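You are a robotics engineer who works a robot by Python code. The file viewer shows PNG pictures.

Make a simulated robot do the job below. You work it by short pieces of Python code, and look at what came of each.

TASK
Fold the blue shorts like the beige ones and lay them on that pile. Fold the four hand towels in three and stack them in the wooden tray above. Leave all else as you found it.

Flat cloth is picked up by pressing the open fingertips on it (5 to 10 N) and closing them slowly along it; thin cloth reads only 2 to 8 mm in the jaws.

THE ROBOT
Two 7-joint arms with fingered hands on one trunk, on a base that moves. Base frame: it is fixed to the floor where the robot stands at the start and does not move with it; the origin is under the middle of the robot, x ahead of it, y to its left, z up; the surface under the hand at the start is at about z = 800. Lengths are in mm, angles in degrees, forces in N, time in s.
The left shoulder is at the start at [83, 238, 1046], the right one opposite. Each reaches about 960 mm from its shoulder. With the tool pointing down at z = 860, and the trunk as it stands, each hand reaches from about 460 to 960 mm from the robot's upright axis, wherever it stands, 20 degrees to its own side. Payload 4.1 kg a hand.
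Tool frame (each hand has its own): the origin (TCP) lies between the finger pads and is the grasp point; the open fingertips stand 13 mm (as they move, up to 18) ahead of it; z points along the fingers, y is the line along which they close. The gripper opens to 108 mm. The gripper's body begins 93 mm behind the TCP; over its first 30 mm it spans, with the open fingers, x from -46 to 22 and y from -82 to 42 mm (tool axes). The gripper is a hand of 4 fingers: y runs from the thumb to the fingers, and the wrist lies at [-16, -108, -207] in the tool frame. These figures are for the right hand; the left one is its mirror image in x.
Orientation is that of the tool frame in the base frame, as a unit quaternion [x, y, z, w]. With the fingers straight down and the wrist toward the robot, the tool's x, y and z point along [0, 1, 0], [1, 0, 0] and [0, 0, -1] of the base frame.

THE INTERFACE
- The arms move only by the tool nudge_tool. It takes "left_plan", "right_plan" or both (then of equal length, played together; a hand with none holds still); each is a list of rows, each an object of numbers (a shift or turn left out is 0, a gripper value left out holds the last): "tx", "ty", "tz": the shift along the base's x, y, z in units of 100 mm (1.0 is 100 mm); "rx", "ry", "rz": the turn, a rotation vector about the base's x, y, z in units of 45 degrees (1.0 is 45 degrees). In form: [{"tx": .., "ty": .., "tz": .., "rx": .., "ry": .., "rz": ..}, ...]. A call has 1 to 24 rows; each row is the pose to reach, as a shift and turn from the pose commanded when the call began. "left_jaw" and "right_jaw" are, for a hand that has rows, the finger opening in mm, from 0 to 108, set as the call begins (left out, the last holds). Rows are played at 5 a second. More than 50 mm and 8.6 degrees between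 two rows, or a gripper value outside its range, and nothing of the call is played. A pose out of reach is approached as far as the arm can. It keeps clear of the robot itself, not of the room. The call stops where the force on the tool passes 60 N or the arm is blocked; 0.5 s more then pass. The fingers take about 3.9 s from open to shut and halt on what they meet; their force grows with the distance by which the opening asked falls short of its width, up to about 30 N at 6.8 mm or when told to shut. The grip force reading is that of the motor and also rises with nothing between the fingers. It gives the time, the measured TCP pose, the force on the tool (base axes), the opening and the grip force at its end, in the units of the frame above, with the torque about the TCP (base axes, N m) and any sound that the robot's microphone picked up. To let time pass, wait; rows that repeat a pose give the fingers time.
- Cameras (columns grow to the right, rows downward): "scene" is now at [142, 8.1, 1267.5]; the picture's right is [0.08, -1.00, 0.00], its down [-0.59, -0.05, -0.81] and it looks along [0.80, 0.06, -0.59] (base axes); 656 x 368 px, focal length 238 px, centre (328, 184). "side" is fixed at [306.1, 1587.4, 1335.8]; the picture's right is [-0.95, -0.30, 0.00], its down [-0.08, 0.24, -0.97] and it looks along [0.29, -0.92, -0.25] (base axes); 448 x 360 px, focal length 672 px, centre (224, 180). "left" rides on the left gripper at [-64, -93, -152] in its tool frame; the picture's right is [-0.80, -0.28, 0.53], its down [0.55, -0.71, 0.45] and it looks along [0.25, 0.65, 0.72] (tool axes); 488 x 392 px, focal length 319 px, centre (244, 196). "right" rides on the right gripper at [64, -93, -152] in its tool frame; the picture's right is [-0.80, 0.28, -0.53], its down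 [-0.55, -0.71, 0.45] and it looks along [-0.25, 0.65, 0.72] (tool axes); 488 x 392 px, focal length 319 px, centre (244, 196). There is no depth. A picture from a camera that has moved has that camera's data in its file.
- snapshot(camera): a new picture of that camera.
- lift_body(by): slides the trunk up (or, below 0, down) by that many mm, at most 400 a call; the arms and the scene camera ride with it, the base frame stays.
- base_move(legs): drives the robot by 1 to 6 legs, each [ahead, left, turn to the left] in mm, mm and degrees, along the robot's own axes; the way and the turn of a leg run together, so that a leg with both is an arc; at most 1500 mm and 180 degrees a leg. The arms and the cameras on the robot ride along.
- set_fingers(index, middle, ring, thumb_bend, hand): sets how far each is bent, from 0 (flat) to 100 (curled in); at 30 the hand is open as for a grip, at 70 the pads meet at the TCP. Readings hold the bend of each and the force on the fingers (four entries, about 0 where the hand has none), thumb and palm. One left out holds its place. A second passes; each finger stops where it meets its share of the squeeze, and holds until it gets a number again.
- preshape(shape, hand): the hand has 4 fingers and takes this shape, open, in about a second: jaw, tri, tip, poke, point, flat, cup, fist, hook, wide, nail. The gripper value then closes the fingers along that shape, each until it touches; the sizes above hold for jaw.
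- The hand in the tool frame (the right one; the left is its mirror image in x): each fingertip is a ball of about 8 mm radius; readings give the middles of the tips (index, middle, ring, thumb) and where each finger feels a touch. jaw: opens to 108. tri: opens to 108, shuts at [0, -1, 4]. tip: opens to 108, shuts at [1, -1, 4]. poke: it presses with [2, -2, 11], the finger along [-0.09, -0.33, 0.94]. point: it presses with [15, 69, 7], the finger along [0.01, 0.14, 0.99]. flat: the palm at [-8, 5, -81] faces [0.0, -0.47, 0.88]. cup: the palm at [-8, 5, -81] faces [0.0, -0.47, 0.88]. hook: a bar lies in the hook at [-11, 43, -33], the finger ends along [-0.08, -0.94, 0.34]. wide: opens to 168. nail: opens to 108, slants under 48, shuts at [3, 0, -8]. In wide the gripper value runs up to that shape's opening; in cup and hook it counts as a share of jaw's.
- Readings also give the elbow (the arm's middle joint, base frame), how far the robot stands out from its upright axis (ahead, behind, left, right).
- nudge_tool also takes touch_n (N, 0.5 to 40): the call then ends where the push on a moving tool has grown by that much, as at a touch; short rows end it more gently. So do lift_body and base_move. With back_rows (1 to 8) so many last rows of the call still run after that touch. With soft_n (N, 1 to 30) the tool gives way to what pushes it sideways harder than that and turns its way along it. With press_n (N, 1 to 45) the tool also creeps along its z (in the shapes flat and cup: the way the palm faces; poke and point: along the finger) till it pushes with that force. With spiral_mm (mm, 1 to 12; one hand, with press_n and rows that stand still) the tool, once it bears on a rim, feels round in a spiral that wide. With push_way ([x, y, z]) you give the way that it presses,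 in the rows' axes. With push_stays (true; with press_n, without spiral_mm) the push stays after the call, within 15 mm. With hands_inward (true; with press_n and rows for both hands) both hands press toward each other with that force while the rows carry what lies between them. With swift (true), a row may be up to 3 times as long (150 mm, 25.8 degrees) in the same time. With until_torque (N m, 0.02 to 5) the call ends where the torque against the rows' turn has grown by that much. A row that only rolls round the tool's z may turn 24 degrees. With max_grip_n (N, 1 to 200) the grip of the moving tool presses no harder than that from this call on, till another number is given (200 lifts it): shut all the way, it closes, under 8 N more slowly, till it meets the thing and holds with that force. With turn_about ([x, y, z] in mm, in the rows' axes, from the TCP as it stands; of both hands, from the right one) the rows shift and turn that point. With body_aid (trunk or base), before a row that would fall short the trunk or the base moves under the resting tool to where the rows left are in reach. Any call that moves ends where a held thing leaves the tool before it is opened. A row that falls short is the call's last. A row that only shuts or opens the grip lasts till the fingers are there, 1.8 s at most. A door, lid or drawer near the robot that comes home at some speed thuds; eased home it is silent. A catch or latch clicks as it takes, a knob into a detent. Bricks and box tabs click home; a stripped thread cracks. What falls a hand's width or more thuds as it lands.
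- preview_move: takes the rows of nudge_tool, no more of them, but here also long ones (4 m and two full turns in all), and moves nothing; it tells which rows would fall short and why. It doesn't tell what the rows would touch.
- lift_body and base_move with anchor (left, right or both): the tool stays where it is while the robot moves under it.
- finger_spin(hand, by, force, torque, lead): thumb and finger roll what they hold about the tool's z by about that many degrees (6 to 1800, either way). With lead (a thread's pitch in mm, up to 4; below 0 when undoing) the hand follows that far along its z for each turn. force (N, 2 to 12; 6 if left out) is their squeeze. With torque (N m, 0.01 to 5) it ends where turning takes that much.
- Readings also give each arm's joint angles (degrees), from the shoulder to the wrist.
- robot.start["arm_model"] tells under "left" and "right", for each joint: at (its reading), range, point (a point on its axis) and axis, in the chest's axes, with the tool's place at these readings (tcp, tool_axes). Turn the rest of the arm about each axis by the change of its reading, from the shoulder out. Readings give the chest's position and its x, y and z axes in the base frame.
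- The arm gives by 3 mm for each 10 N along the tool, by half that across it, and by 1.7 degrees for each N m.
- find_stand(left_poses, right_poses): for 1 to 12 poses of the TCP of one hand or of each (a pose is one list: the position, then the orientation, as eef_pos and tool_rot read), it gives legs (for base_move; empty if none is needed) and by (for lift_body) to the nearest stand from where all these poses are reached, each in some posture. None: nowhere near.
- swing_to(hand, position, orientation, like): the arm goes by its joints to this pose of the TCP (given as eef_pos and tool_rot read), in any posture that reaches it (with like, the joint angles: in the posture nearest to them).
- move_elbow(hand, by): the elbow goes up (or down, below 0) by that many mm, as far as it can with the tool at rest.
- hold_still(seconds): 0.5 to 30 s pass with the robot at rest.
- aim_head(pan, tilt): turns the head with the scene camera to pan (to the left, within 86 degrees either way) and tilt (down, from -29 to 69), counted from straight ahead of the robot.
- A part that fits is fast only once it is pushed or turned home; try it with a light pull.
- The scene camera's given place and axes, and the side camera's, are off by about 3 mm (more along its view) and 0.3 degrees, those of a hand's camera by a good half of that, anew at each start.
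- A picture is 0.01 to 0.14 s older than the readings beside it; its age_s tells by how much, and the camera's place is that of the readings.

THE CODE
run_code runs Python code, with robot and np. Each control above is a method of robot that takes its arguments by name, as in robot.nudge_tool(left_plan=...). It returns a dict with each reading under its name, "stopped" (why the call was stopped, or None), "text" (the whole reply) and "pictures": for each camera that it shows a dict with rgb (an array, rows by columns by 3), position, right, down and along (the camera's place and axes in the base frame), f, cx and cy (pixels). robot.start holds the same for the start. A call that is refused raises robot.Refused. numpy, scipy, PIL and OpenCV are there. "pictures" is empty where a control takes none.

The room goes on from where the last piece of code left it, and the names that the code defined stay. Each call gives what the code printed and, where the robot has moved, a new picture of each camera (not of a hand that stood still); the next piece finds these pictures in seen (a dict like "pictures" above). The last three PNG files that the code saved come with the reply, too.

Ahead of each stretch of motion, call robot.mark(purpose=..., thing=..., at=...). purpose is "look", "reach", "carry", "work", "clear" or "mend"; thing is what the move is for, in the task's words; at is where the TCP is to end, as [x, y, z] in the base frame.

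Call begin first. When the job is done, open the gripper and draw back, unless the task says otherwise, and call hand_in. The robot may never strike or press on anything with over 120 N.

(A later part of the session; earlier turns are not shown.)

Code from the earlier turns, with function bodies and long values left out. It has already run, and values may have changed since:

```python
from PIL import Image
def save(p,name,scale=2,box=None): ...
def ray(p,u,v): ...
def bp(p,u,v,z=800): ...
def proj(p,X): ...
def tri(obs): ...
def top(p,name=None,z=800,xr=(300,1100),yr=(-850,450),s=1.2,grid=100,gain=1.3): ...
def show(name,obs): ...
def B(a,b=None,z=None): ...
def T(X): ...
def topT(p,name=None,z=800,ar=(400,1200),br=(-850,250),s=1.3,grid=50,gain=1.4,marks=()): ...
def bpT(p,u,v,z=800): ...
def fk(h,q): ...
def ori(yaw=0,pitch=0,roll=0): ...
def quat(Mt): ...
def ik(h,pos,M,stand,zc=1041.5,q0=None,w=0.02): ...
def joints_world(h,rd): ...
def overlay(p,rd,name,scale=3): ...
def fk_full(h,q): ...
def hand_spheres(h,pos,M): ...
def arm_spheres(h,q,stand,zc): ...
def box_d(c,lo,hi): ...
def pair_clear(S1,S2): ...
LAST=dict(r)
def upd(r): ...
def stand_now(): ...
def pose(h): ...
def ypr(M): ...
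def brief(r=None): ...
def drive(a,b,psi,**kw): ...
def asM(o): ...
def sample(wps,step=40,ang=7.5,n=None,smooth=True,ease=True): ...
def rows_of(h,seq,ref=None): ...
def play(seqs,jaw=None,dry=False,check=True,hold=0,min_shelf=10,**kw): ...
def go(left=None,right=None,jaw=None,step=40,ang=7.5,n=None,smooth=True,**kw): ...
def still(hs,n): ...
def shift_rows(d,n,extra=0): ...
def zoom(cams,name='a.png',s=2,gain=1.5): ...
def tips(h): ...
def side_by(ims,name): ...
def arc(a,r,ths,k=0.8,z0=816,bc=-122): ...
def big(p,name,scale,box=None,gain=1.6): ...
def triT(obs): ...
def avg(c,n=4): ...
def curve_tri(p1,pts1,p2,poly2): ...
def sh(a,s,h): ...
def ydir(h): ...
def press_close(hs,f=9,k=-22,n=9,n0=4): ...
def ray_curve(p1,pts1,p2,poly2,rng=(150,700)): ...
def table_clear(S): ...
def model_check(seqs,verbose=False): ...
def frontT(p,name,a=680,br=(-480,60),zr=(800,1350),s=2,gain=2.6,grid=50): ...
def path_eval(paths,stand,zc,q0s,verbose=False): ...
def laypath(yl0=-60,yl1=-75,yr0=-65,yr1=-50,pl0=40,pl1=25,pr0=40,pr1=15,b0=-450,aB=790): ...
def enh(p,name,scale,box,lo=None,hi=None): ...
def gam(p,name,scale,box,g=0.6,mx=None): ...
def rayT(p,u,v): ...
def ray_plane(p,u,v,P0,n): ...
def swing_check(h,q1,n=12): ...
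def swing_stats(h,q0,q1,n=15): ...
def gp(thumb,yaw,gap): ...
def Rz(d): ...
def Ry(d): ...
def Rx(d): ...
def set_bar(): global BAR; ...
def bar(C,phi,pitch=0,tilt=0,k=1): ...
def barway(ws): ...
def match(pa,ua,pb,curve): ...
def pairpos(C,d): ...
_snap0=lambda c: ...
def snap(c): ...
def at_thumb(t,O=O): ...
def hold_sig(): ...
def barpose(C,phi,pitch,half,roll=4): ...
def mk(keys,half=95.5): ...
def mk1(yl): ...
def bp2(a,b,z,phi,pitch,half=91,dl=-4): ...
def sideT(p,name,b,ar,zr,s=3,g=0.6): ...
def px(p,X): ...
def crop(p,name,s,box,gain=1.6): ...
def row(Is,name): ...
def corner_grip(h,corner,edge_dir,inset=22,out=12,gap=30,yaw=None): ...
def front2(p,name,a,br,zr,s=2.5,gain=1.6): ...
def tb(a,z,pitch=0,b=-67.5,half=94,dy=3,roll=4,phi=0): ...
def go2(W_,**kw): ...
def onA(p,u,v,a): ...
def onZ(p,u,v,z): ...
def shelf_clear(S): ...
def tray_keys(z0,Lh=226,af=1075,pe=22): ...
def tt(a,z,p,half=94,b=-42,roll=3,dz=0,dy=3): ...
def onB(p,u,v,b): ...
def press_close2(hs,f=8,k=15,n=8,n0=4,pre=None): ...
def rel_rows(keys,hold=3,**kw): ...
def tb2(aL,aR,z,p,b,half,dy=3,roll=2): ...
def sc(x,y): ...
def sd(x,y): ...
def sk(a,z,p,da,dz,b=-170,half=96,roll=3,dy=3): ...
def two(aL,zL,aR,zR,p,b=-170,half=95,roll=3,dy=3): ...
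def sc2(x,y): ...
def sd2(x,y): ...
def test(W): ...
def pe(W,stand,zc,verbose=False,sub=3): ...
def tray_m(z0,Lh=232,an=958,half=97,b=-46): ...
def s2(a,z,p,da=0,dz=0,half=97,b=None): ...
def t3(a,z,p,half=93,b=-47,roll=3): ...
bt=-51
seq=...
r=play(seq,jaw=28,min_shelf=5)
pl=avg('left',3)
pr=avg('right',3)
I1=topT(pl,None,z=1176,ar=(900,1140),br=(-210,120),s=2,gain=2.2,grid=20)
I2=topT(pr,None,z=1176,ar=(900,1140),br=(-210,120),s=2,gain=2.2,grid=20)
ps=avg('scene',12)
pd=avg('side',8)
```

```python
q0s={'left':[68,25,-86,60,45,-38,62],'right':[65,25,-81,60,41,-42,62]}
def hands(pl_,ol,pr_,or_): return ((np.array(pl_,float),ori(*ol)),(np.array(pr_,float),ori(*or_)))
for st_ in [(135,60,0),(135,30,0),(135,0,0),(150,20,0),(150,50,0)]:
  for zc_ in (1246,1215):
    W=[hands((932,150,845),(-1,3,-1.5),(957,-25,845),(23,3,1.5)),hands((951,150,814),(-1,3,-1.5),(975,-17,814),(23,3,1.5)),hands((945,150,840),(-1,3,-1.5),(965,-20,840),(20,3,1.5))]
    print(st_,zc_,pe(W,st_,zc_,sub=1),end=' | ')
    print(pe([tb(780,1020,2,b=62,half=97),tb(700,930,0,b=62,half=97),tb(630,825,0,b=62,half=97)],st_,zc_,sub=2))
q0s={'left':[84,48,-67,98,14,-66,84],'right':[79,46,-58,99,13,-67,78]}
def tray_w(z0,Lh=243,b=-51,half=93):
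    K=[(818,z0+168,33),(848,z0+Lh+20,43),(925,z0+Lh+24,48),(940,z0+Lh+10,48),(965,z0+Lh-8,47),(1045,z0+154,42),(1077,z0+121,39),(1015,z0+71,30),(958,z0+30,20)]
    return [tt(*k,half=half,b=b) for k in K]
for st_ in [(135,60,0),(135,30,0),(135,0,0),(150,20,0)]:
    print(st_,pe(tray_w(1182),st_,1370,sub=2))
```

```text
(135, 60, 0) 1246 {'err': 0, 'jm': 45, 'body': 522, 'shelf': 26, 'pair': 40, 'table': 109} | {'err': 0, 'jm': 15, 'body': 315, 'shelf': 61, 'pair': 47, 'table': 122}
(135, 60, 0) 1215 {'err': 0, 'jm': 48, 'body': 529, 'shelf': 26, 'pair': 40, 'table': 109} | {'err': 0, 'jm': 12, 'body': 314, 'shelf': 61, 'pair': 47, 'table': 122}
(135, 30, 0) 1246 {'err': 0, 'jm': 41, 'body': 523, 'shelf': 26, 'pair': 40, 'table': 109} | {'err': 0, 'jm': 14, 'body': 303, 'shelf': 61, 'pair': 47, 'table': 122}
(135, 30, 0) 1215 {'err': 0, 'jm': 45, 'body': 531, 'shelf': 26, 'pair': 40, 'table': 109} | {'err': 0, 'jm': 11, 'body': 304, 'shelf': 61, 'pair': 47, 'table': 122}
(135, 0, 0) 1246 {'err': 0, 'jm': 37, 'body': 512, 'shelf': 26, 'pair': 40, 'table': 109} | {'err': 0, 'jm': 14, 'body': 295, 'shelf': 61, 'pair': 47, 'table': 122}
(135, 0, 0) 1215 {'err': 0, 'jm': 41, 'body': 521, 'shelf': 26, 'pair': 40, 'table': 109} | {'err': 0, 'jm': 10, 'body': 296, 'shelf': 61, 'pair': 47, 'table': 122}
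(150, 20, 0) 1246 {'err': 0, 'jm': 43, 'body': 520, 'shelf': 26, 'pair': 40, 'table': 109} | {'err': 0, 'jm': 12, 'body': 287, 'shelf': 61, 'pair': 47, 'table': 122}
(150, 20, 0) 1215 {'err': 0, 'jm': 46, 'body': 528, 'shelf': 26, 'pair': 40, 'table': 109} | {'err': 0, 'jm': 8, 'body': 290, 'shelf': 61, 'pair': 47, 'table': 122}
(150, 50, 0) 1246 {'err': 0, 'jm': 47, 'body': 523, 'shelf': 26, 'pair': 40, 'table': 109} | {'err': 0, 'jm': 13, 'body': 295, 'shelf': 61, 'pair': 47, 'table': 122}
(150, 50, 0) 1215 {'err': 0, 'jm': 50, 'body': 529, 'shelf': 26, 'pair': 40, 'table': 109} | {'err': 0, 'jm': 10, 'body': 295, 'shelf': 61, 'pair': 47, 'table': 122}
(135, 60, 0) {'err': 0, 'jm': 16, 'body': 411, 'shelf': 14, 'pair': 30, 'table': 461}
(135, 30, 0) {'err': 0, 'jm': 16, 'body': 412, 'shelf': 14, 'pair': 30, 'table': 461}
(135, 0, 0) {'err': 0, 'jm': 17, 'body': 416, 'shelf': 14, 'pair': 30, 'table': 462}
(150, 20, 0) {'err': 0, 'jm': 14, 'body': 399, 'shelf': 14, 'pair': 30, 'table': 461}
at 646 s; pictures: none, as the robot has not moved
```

```python
qT={'left':[68,25,-86,60,45,-38,62],'right':[65,25,-81,60,41,-42,62]};qS={'left':[84,48,-67,98,14,-66,84],'right':[79,46,-58,99,13,-67,78]}
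Wp=[hands((932,150,845),(-1,3,-1.5),(957,-25,845),(23,3,1.5)),hands((951,150,814),(-1,3,-1.5),(975,-17,814),(23,3,1.5)),hands((945,150,840),(-1,3,-1.5),(965,-20,840),(20,3,1.5))]
Wl=[tb(780,1020,2,b=40,half=97),tb(700,930,0,b=30,half=97),tb(620,825,0,b=30,half=97)]
for st_ in [(94,-40,0.4),(135,0,0),(160,0,0)]:
  for zc_ in (1180,1215,1246,1290,1330):
    q0s=qT;a_=pe(Wp,st_,zc_,sub=1);b_=pe(Wl,st_,zc_,sub=2);q0s=qS;c_=pe(tray_w(1182),st_,zc_,sub=1)
    print(st_,zc_,'pinch',list(a_.values()),'lay',list(b_.values()),'tray',list(c_.values()))
```

```text
(94, -40, 0.4) 1180 pinch [10, 4, 490, 26, 40, 109] lay [0, 12, 326, 61, 47, 122] tray [0, 30, 460, 14, 30, 366]
(94, -40, 0.4) 1215 pinch [18, 19, 500, 26, 40, 109] lay [0, 16, 325, 61, 47, 122] tray [0, 31, 460, 14, 30, 389]
(94, -40, 0.4) 1246 pinch [27, 19, 494, 27, 42, 109] lay [0, 19, 325, 61, 47, 122] tray [0, 31, 461, 14, 30, 409]
(94, -40, 0.4) 1290 pinch [42, 19, 484, 36, 47, 109] lay [0, 24, 324, 61, 47, 122] tray [0, 29, 462, 14, 30, 432]
(94, -40, 0.4) 1330 pinch [57, 19, 475, 43, 53, 110] lay [0, 29, 323, 61, 47, 122] tray [0, 27, 462, 14, 30, 452]
(135, 0, 0) 1180 pinch [0, 44, 529, 26, 40, 109] lay [0, 6, 298, 61, 47, 122] tray [0, 26, 414, 14, 30, 360]
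(135, 0, 0) 1215 pinch [0, 41, 521, 26, 40, 109] lay [0, 10, 296, 61, 47, 122] tray [0, 24, 414, 14, 30, 385]
(135, 0, 0) 1246 pinch [0, 37, 512, 26, 40, 109] lay [0, 14, 294, 61, 47, 122] tray [0, 22, 415, 14, 30, 406]
(135, 0, 0) 1290 pinch [2, 19, 490, 26, 40, 109] lay [0, 19, 293, 61, 47, 122] tray [0, 19, 415, 14, 30, 431]
(135, 0, 0) 1330 pinch [17, 7, 470, 26, 40, 109] lay [0, 23, 295, 61, 47, 122] tray [0, 18, 416, 14, 30, 450]
(160, 0, 0) 1180 pinch [0, 48, 527, 26, 40, 109] lay [0, 3, 273, 61, 47, 122] tray [0, 23, 389, 14, 30, 357]
(160, 0, 0) 1215 pinch [0, 45, 521, 26, 40, 109] lay [0, 7, 271, 61, 47, 122] tray [0, 20, 390, 14, 30, 384]
(160, 0, 0) 1246 pinch [0, 43, 514, 26, 40, 109] lay [0, 10, 273, 61, 47, 122] tray [0, 17, 390, 14, 30, 406]
(160, 0, 0) 1290 pinch [0, 38, 501, 26, 40, 109] lay [0, 15, 269, 61, 47, 122] tray [0, 15, 391, 14, 30, 430]
(160, 0, 0) 1330 pinch [0, 27, 480, 26, 40, 109] lay [0, 20, 272, 61, 47, 122] tray [0, 13, 392, 14, 30, 448]
at 646 s; pictures: none, as the robot has not moved
```

```python
robot.mark(purpose='reach',thing='white hand towel',at=B(880,145,888).tolist())
W=[tb(850,1284,9,b=-42,half=108,roll=3),tb(790,1190,6,b=-22,half=102,roll=3),tb(800,1075,4,b=-2,half=96,dy=5,roll=2.5),hands((834,104,1010),(-1,3,-2),(846,-88,1010),(14,3,2))]
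r=go2(W,step=42,jaw=42);brief(r)
r=upd(robot.lift_body(by=-122));r=drive(140,0,0);brief(r)
pl=avg('left',4);pr=avg('right',4);ps=avg('scene',4)
I1=topT(pl,None,z=802,ar=(860,1060),br=(20,220),s=3.2,gain=1.5,grid=20)
I2=topT(pr,None,z=802,ar=(860,1060),br=(-110,90),s=3.2,gain=1.5,grid=20)
row([I1,I2],'a.png')
row([Image.fromarray(np.clip(pl['rgb']*1.5,0,255).astype(np.uint8)).resize((683,549)),Image.fromarray(np.clip(pr['rgb']*1.5,0,255).astype(np.uint8)).resize((683,549))],'c.png')
```

```text
10 rows {'shelf': 3, 'pair': 46, 'table': 304, 'err': 0} reach ok
Traceback (most recent call last):
  File "code243", line 3, in <module>
    r=go2(W,step=42,jaw=42);brief(r)
  File "code182", line 4, in go2
    def go2(W_,**kw): return go(left=[w[0] for w in W_],right=[w[1] for w in W_],**kw)
                             ~~^^^^^^^^^^^^^^^^^^^^^^^^^^^^^^^^^^^^^^^^^^^^^^^^^^^^^^^
  File "code13", line 72, in go
    return play(sample(w,step,ang,n,smooth),jaw,**kw)
  File "code13", line 56, in play
    if not ok or mc['shelf']<min_shelf: raise RuntimeError('not played')
                                        ^^^^^^^^^^^^^^^^^^^^^^^^^^^^^^^^
RuntimeError: not played
at 646 s; pictures: scene, side
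```

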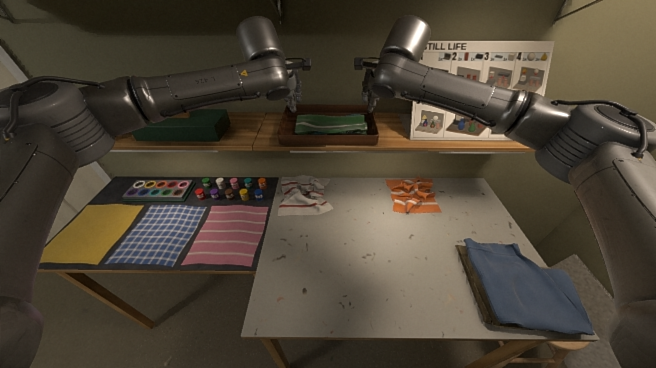

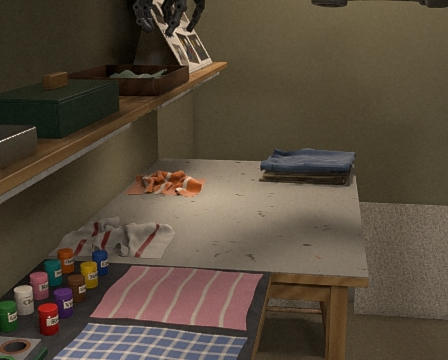

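```python
robot.mark(purpose='reach',thing='white hand towel',at=B(866,145,884).tolist())
W=[tb(850,1284,9,b=-42,half=108,roll=3),tb(790,1190,6,b=-22,half=102,roll=3),tb(795,1075,4,b=-2,half=96,dy=5,roll=2.5),hands((818,104,1004),(-1,3,-2),(824,-90,1004),(12,3,2))]
r=go2(W,step=42,jaw=42,min_shelf=15);brief(r)
r=upd(robot.lift_body(by=-122));r=drive(140,0,0);brief(r)
pl=avg('left',4);pr=avg('right',4);ps=avg('scene',4)
I1=topT(pl,None,z=802,ar=(860,1060),br=(20,220),s=3.2,gain=1.5,grid=20)
I2=topT(pr,None,z=802,ar=(860,1060),br=(-110,90),s=3.2,gain=1.5,grid=20)
row([I1,I2],'a.png')
row([Image.fromarray(np.clip(pl['rgb']*1.5,0,255).astype(np.uint8)).resize((683,549)),Image.fromarray(np.clip(pr['rgb']*1.5,0,255).astype(np.uint8)).resize((683,549))],'c.png')
```

```text
10 rows {'shelf': 25, 'pair': 46, 'table': 298, 'err': 0} reach ok
stopped: None | t 648.9 {}
left [ 819.6  103.8 1003.4] ypr [-1.1  3.  -2.1] F [ 1.5 -0.4  0.2] gap 39.7 grip 0.0 ff [0.0, 0.1, 0.0, 0.0, 0.0, 0.0] q [ 62.  47. -81.  99.  30. -60.  84.]
right [ 825.6  -89.2 1003.6] ypr [12.3  2.9  1.9] F [0.6 1.7 0. ] gap 40.1 grip 0.0 ff [0.0, 0.1, 0.0, 0.1, 0.1, 0.0] q [ 61.  36. -76.  93.  31. -59.  72.]
stand [ 93.9 -40.3   0.4] 1367.4
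stopped: None | t 652.6 {}
left [864.8 139.7 882.3] ypr [-1.5  3.1 -2.1] F [ 1.3 -0.2  0. ] gap 39.7 grip 0.0 ff [0.0, 0.0, 0.0, 0.0, 0.0, 0.0] q [ 62.  47. -81.  99.  30. -60.  84.]
right [869.4 -53.8 881.8] ypr [11.9  3.   1.9] F [ 0.6  2.7 -0.3] gap 40.1 grip 0.1 ff [0.1, 0.0, 0.0, 0.1, 0.0, 0.1] q [ 62.  36. -77.  93.  31. -59.  73.]
stand [145.1  -0.8  -0.1] 1246.9
at 653 s; pictures: scene, right, left, side, a.png, c.png
```

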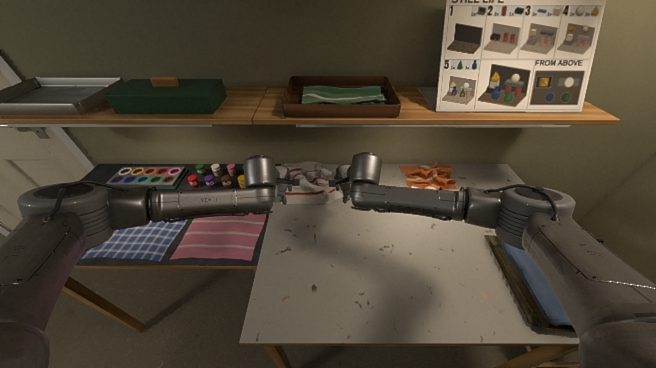

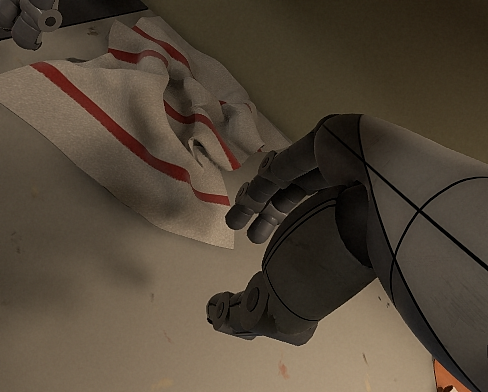

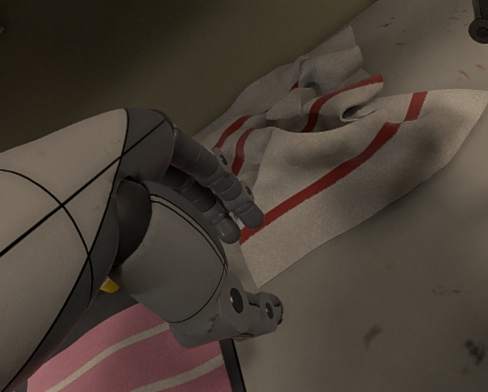

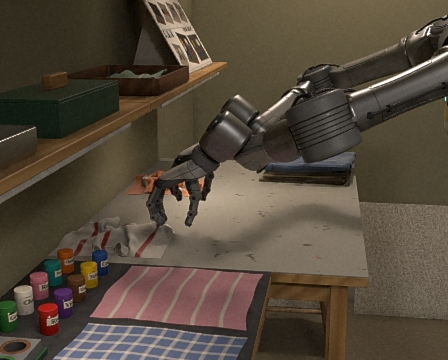

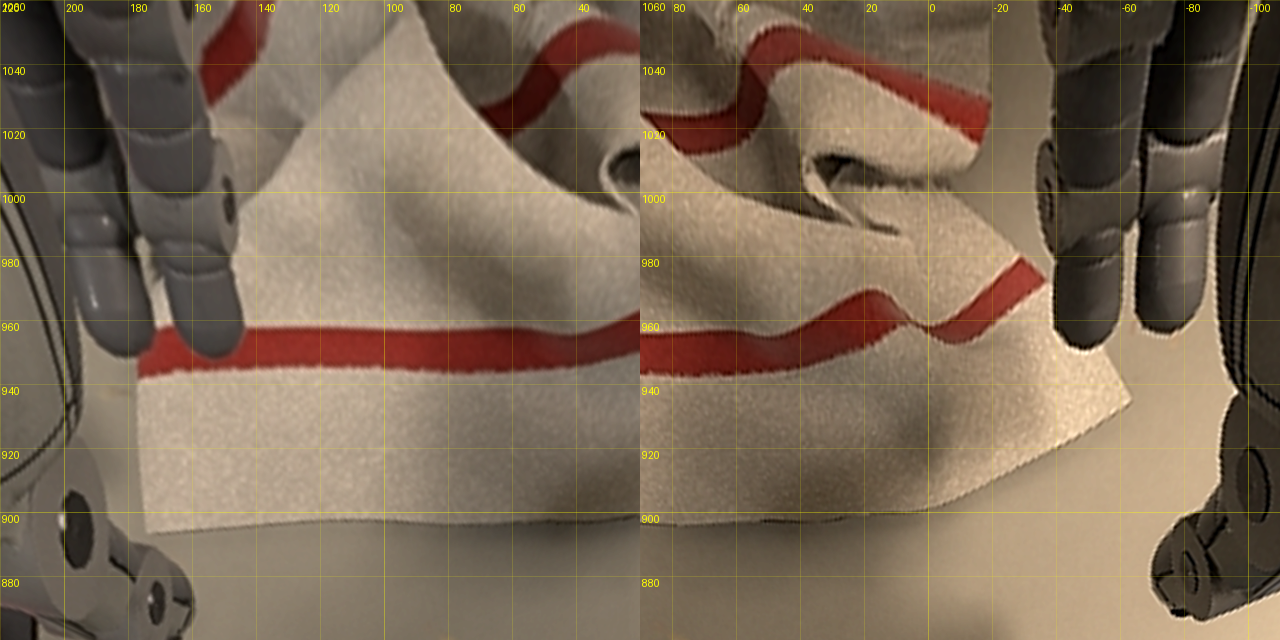

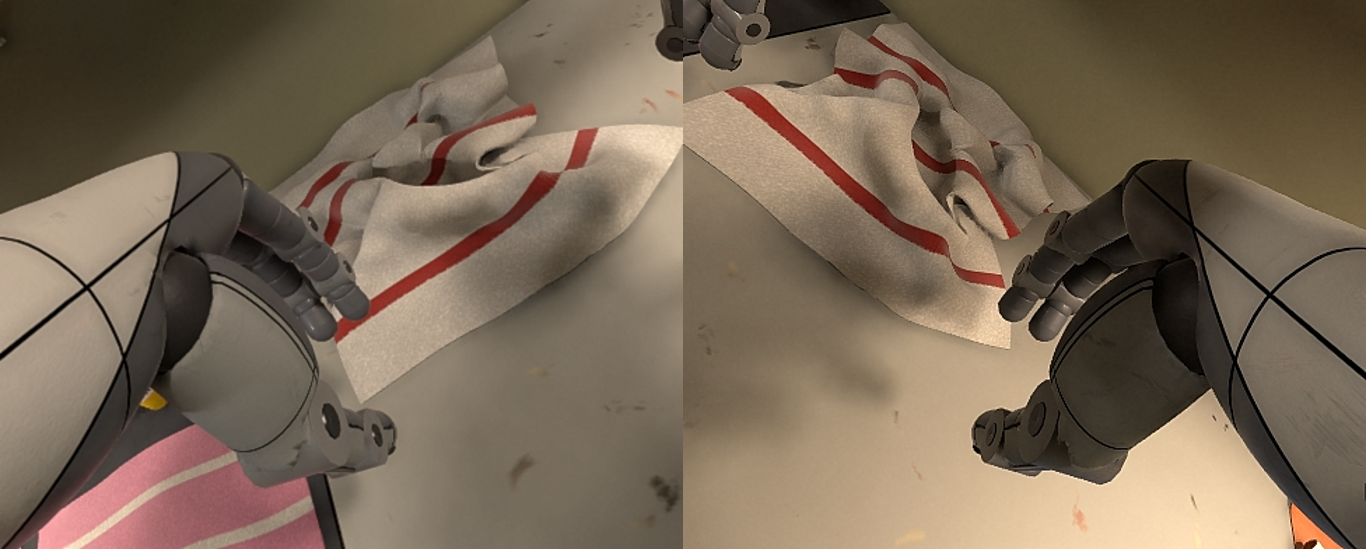

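```python
gl=gp((903.5,148),-1,40);gr=gp((927.5,-32.5),29,40);print(gl,gr)
oL=ori(-1,3,-1.5);oR=ori(29,3,1.5)
WL=[((gl[0]-25,gl[1]-3,868),oL),((gl[0]-2,gl[1],842),oL),((gl[0],gl[1],818),oL)]
WR=[((gr[0]-30,gr[1]-14,866),ori(23,3,1.5)),((gr[0]-3,gr[1]-1,842),oR),((gr[0],gr[1],818),oR)]
q0s=qT;print(pe([hands((gl[0]+18,gl[1],814),(-1,3,-1.5),(gr[0]+16,gr[1]+9,814),(29,3,1.5))],stand_now()[0],1246,sub=1))
robot.mark(purpose='reach',thing='white hand towel',at=B(gl[0],gl[1],817).tolist())
r=go(left=WL,right=WR,n=6);brief(r);print(np.round(tips('left')),np.round(tips('right')))
pl=avg('left',3);pr=avg('right',3)
row([crop(pl,None,3,(150,150,370,380),1.6),crop(pr,None,3,(118,150,338,380),1.6)],'a.png')
```

```text
[931.5 147.5] [952.  -18.9]
{'err': 0, 'jm': 40, 'body': 513, 'shelf': 42, 'pair': 45, 'table': 109}
6 rows {'shelf': 28, 'pair': 52, 'table': 113, 'err': 0} reach ok
stopped: None | t 654.9 {}
left [931.6 147.4 818. ] ypr [-1.1  2.9 -1.7] F [0.5 0.1 0.3] gap 39.7 grip 0.1 ff [0.0, 0.1, 0.1, 0.0, 0.0, 0.0] q [ 61.  37. -82.  77.  31. -48.  78.]
right [952.1 -19.5 818.2] ypr [29.   2.8  1.6] F [0.2 2.5 0. ] gap 40.1 grip 0.0 ff [0.0, 0.0, 0.0, 0.1, 0.0, 0.0] q [ 67.  23. -82.  60.  53. -34.  39.]
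stand [145.   -0.8  -0.1] 1246.8
[[961. 138. 815.]
 [961. 157. 815.]
 [961. 175. 818.]
 [903. 150. 814.]] [[973.   3. 817.]
 [983. -13. 815.]
 [991. -30. 819.]
 [928. -36. 814.]]
at 655 s; pictures: scene, right, left, side, a.png
```

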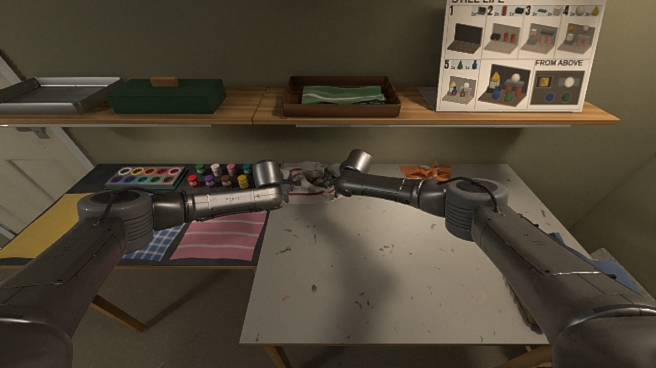

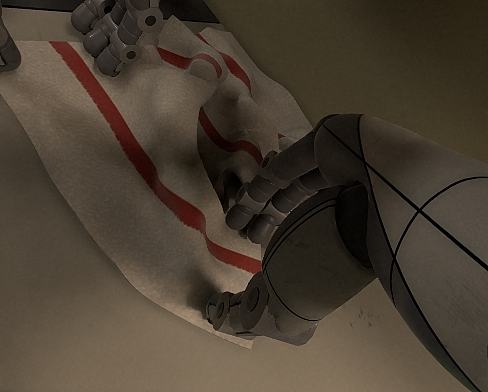

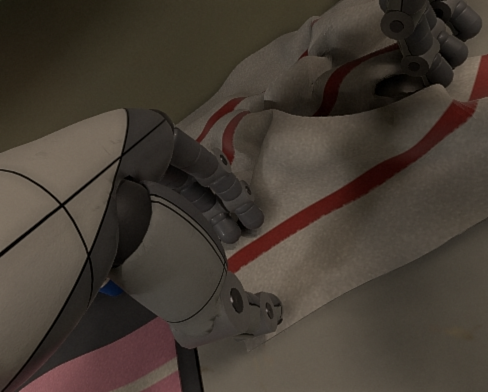

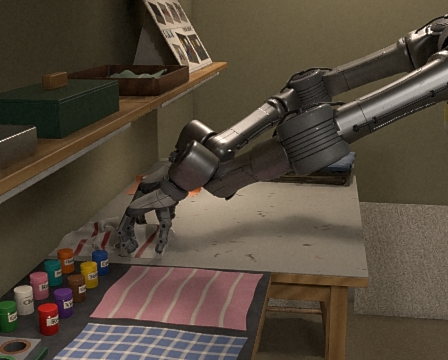

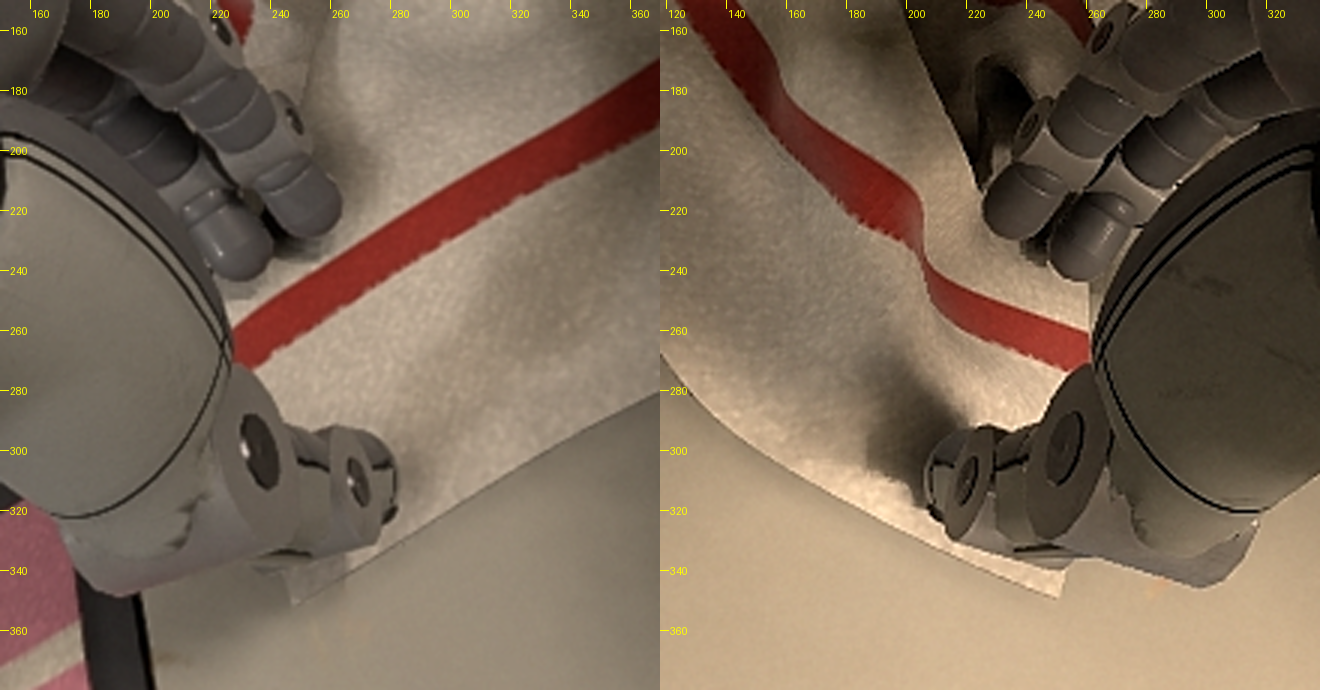

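```python
robot.mark(purpose='work',thing='white hand towel',at=B(gl[0]+18,gl[1],814).tolist())
r=press_close2(['left','right'],f=8,k=18,n=9,n0=4,pre={'left':(0,-1,-2),'right':(-0.5,2,-2)})
print(LAST['left_fingertips'],LAST['right_fingertips'])
pl=avg('left',3);pr=avg('right',3)
row([crop(pl,None,3,(150,150,370,380),1.6),crop(pr,None,3,(118,150,338,380),1.6)],'a.png')
```

```text
stopped: None | t 656.0 {}
left [931.9 146.7 814.2] ypr [-1.1  2.6 -1.6] F [ 1.6 -0.2  7.3] gap 42.2 grip 0.1 ff [0.0, 0.0, 0.0, 0.0, 0.1, 0.0] q [ 61.  36. -82.  75.  32. -47.  77.]
right [951.5 -18.  815. ] ypr [29.   2.6  1.5] F [-0.4 -0.1  9. ] gap 42.2 grip 0.0 ff [0.1, 0.0, 0.0, 0.0, 0.0, 0.0] q [ 67.  22. -82.  59.  54. -33.  38.]
stand [145.   -0.8  -0.1] 1247.0
[array([[961., 137., 811.],
       [961., 157., 811.],
       [961., 174., 814.],
       [903., 149., 810.]]), array([[972.,   5., 813.],
       [982., -11., 812.],
       [990., -28., 816.],
       [928., -34., 811.]])]
stopped: None | t 658.5 {}
left [950.2 146.6 813.7] ypr [-1.   2.9 -1.6] F [-0.5  0.2  7.3] gap 0.0 grip 29.9 ff [0.0, 0.1, 0.0, 0.0, 0.0, 0.0] q [ 62.  34. -82.  70.  34. -45.  75.]
right [967.7  -8.9 814.4] ypr [29.   2.8  1.6] F [-2.2  0.6  6.6] gap 0.0 grip 29.6 ff [0.1, 0.0, 0.1, 0.1, 0.0, 0.0] q [ 68.  18. -82.  51.  60. -32.  32.]
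stand [145.   -0.8  -0.1] 1246.8
left [17.1 17.7 30.4] right [14.5 15.3 31.2] 
[[-9.8, 1.4, 3.9], [10.8, 1.8, 3.5], [27.9, -0.1, -0.5], [0.3, -12.4, 3.2]] [[9.6, 0.3, 4.1], [-8.6, 0.3, 4.0], [-27.3, 1.0, 0.0], [1.2, -11.4, 2.7]]
at 659 s; pictures: scene, right, left, side, a.png
```

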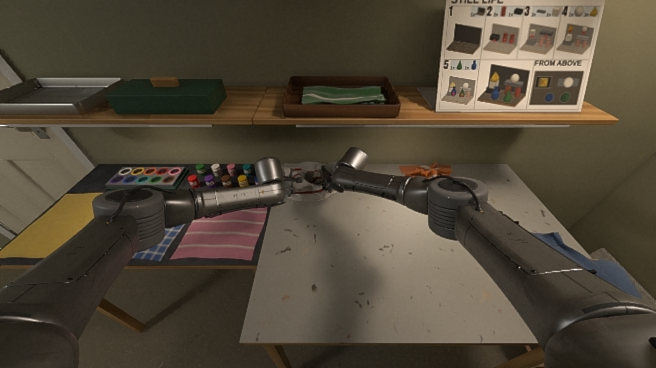

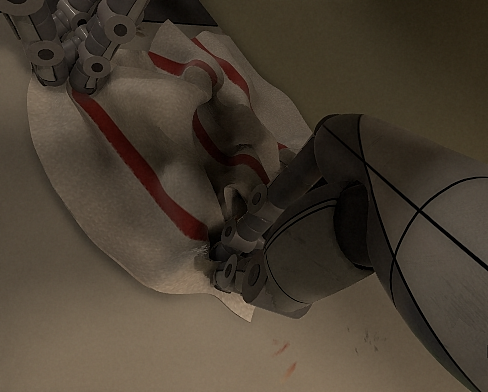

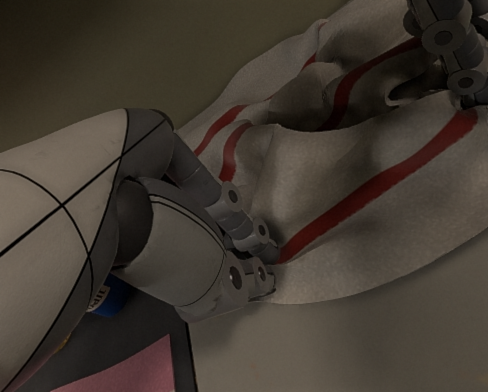

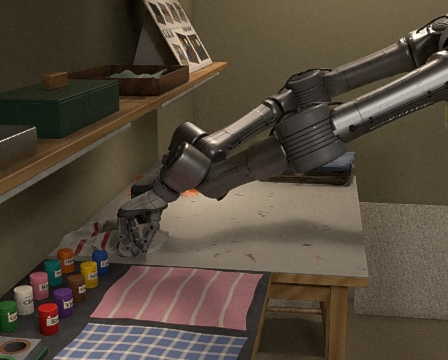

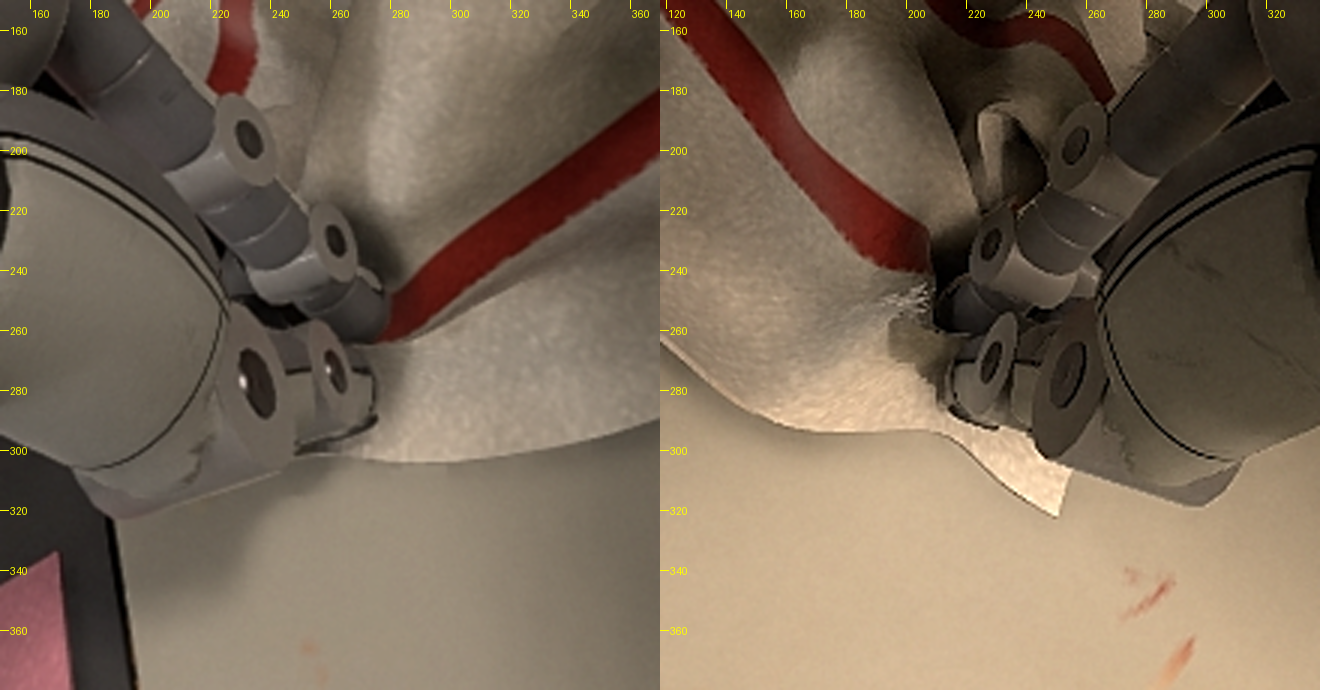

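```python
robot.mark(purpose='work',thing='white hand towel',at=B(780,142,1020).tolist())
W=[hands((944,146,833),(-1,3,-2),(960,-13,833),(26,3,2)),hands((915,146,870),(-2,3,-2.5),(920,-26,870),(17,3,2.5)),tb(850,938,2,b=53,half=91,dy=5,roll=3),tb(780,1020,2,b=48,half=94,roll=3)]
r=go2(W,step=30);brief(r);hold_sig()
pl=avg('left',3);pr=avg('right',3);ps=avg('scene',4);pd=avg('side',4)
I1=topT(pl,None,z=802,ar=(760,1020),br=(-120,220),s=2,gain=1.4,grid=20)
I2=topT(pr,None,z=802,ar=(760,1020),br=(-120,220),s=2,gain=1.4,grid=20)
row([I1,I2],'a.png')
I1=sideT(pd,None,170,(700,1000),(780,1060),s=2.2);I2=front2(ps,None,775,(-110,210),(800,1080),s=2.2,gain=1.8);row([I1,I2],'b.png')
```

```text
10 rows {'shelf': 34, 'pair': 36, 'table': 149, 'err': 0} reach ok
stopped: None | t 661.2 {}
left [ 779.6  141.4 1016.7] ypr [-3.2  2.  -3.1] F [ 1.2 -0.5 -0.2] gap 0.0 grip 30.1 ff [0.0, 0.0, 0.0, 0.0, 0.0, 0.0] q [ 69.  59. -75. 125.  41. -73.  87.]
right [ 778.9  -45.6 1017.5] ypr [3.2 2.3 3. ] F [-0.2  1.7 -0.2] gap 0.0 grip 30.4 ff [0.0, 0.0, 0.1, 0.1, 0.0, 0.1] q [ 67.  42. -69. 120.  38. -86.  87.]
stand [145.   -0.8  -0.1] 1246.2
left [16.8 16.1 30.4] right [12.9 14.5 29.8]
at 662 s; pictures: scene, right, left, side, a.png, b.png
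```

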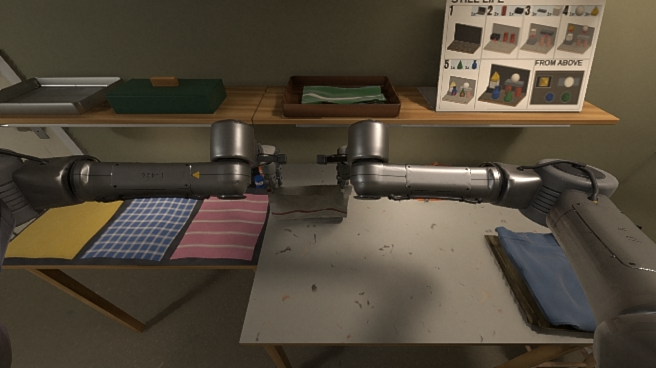

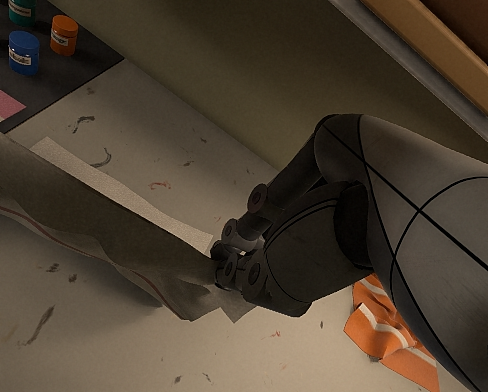

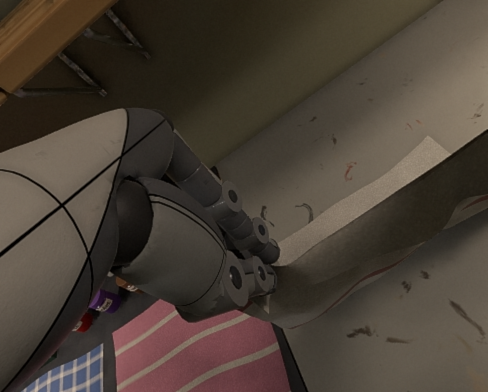

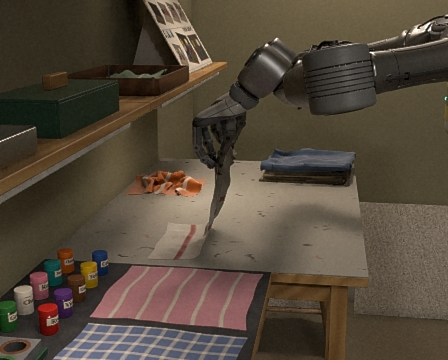

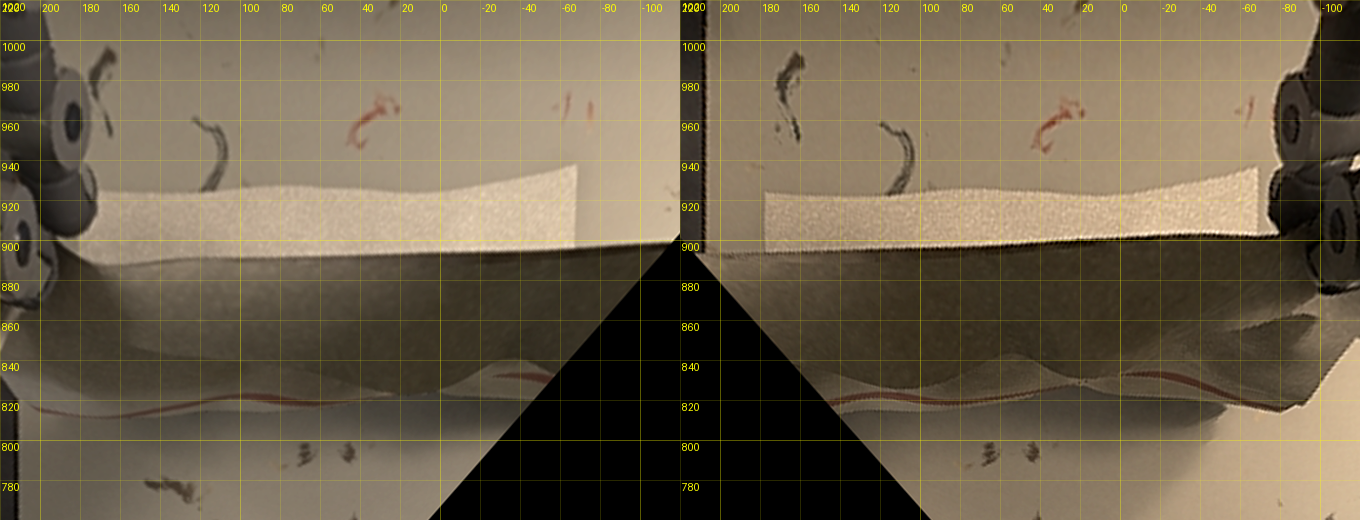

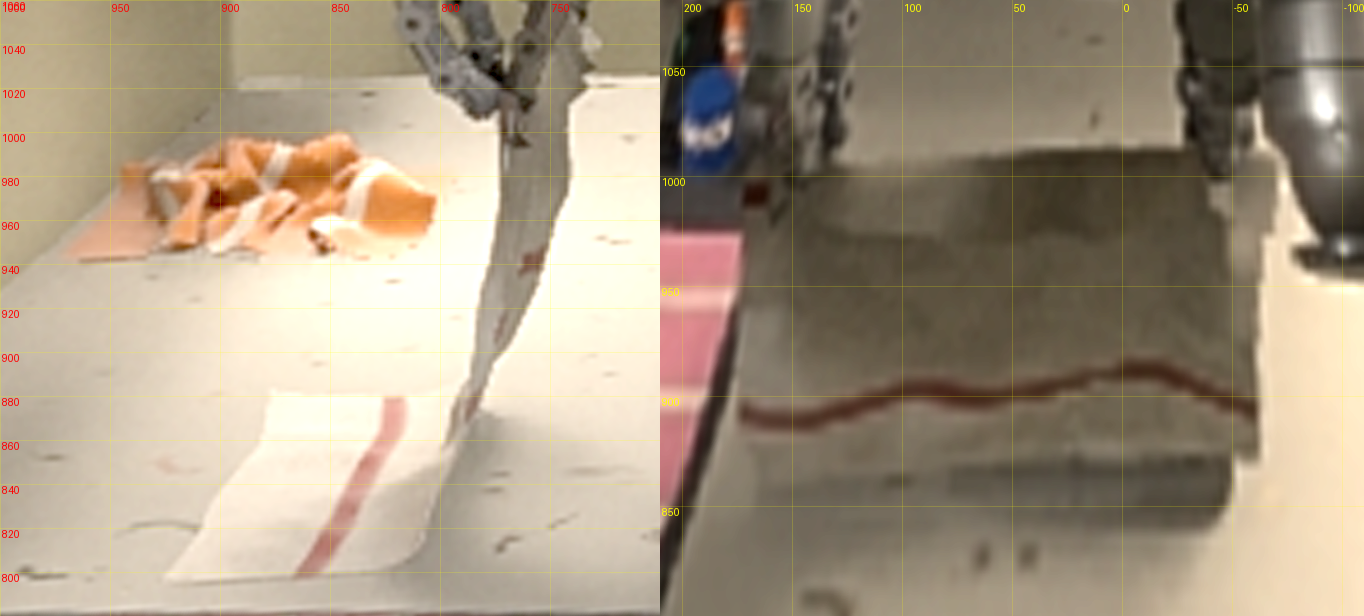

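```python
bc=51
robot.mark(purpose='work',thing='white hand towel',at=B(633,bc+93,824).tolist())
W=[tb(730,962,0,b=bc-1,half=93,roll=3),tb(680,907,-4,b=bc,half=93,roll=3),tb(642,866,-8,b=bc,half=93,roll=3),tb(628,848,-10,b=bc,half=93,roll=3),tb(632,825,-10,b=bc,half=93,roll=3)]
r=go2(W,step=24);brief(r);hold_sig()
pd=avg('side',4);I0=sideT(pd,None,175,(560,960),(780,900),s=3.2)
robot.mark(purpose='clear',thing='white hand towel',at=B(690,bc+95,875).tolist())
seq=rel_rows([tb(632,834,-9,b=bc,half=93,roll=3),tb(638,860,-5,b=bc,half=94,roll=3),tb(672,878,0,b=bc,half=95,roll=2.5)],hold=4,step=14)
r=play(seq,jaw=44);brief(r)
pl=avg('left',3);pr=avg('right',3);ps=avg('scene',6);pd=avg('side',6)
I1=sideT(pd,None,175,(560,960),(780,900),s=3.2)
Wd=Image.new('RGB',(I0.width,I0.height*2));Wd.paste(I0,(0,0));Wd.paste(I1,(0,I0.height));Wd.save('b.png')
I1=topT(pl,None,z=802,ar=(570,900),br=(-110,220),s=2,gain=1.4,grid=20)
I2=topT(pr,None,z=802,ar=(570,900),br=(-110,220),s=2,gain=1.4,grid=20)
row([I1,I2],'a.png')
topT(ps,'c.png',z=802,ar=(560,960),br=(-110,220),s=2.2,gain=1.6,grid=20)
```

```text
11 rows {'shelf': 97, 'pair': 33, 'table': 129, 'err': 0} reach ok
stopped: None | t 665.3 {}
left [631.7 144.4 824.7] ypr [ -3.  -10.   -2.7] F [ 2.2 -1.9  1.3] gap 0.0 grip 30.2 ff [0.0, 0.0, 0.0, 0.1, 0.0, 0.0] q [ 49.  55. -87. 130.  23. -74.  95.]
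right [632.  -42.4 825.2] ypr [  2.9 -10.1   2.8] F [-1.8  1.9  0.7] gap 0.0 grip 30.0 ff [0.0, 0.0, 0.0, 0.0, 0.0, 0.0] q [ 49.  38. -82. 124.  24. -86.  96.]
stand [145.   -0.8  -0.1] 1247.2
left [16.8 16.1 30.4] right [12.9 14.5 29.8] 
10 rows {'shelf': 220, 'pair': 32, 'table': 129, 'err': 0} reach ok
stopped: None | t 669.2 {}
left [672.5 145.9 877.5] ypr [-3.   0.  -2.6] F [-0.3 -2.3 -0.4] gap 43.9 grip 0.1 ff [0.0, 0.0, 0.0, 0.0, 0.0, 0.1] q [ 51.  57. -84. 132.  17. -76.  96.]
right [672.8 -43.8 876.7] ypr [ 3.  -0.1  2.6] F [-0.2  1.2 -0.5] gap 43.5 grip 0.1 ff [0.1, 0.0, 0.0, 0.0, 0.1, 0.1] q [ 52.  39. -81. 126.  18. -88.  96.]
stand [145.   -0.8  -0.1] 1247.2
at 669 s; pictures: scene, right, left, side, b.png, a.png, c.png
```

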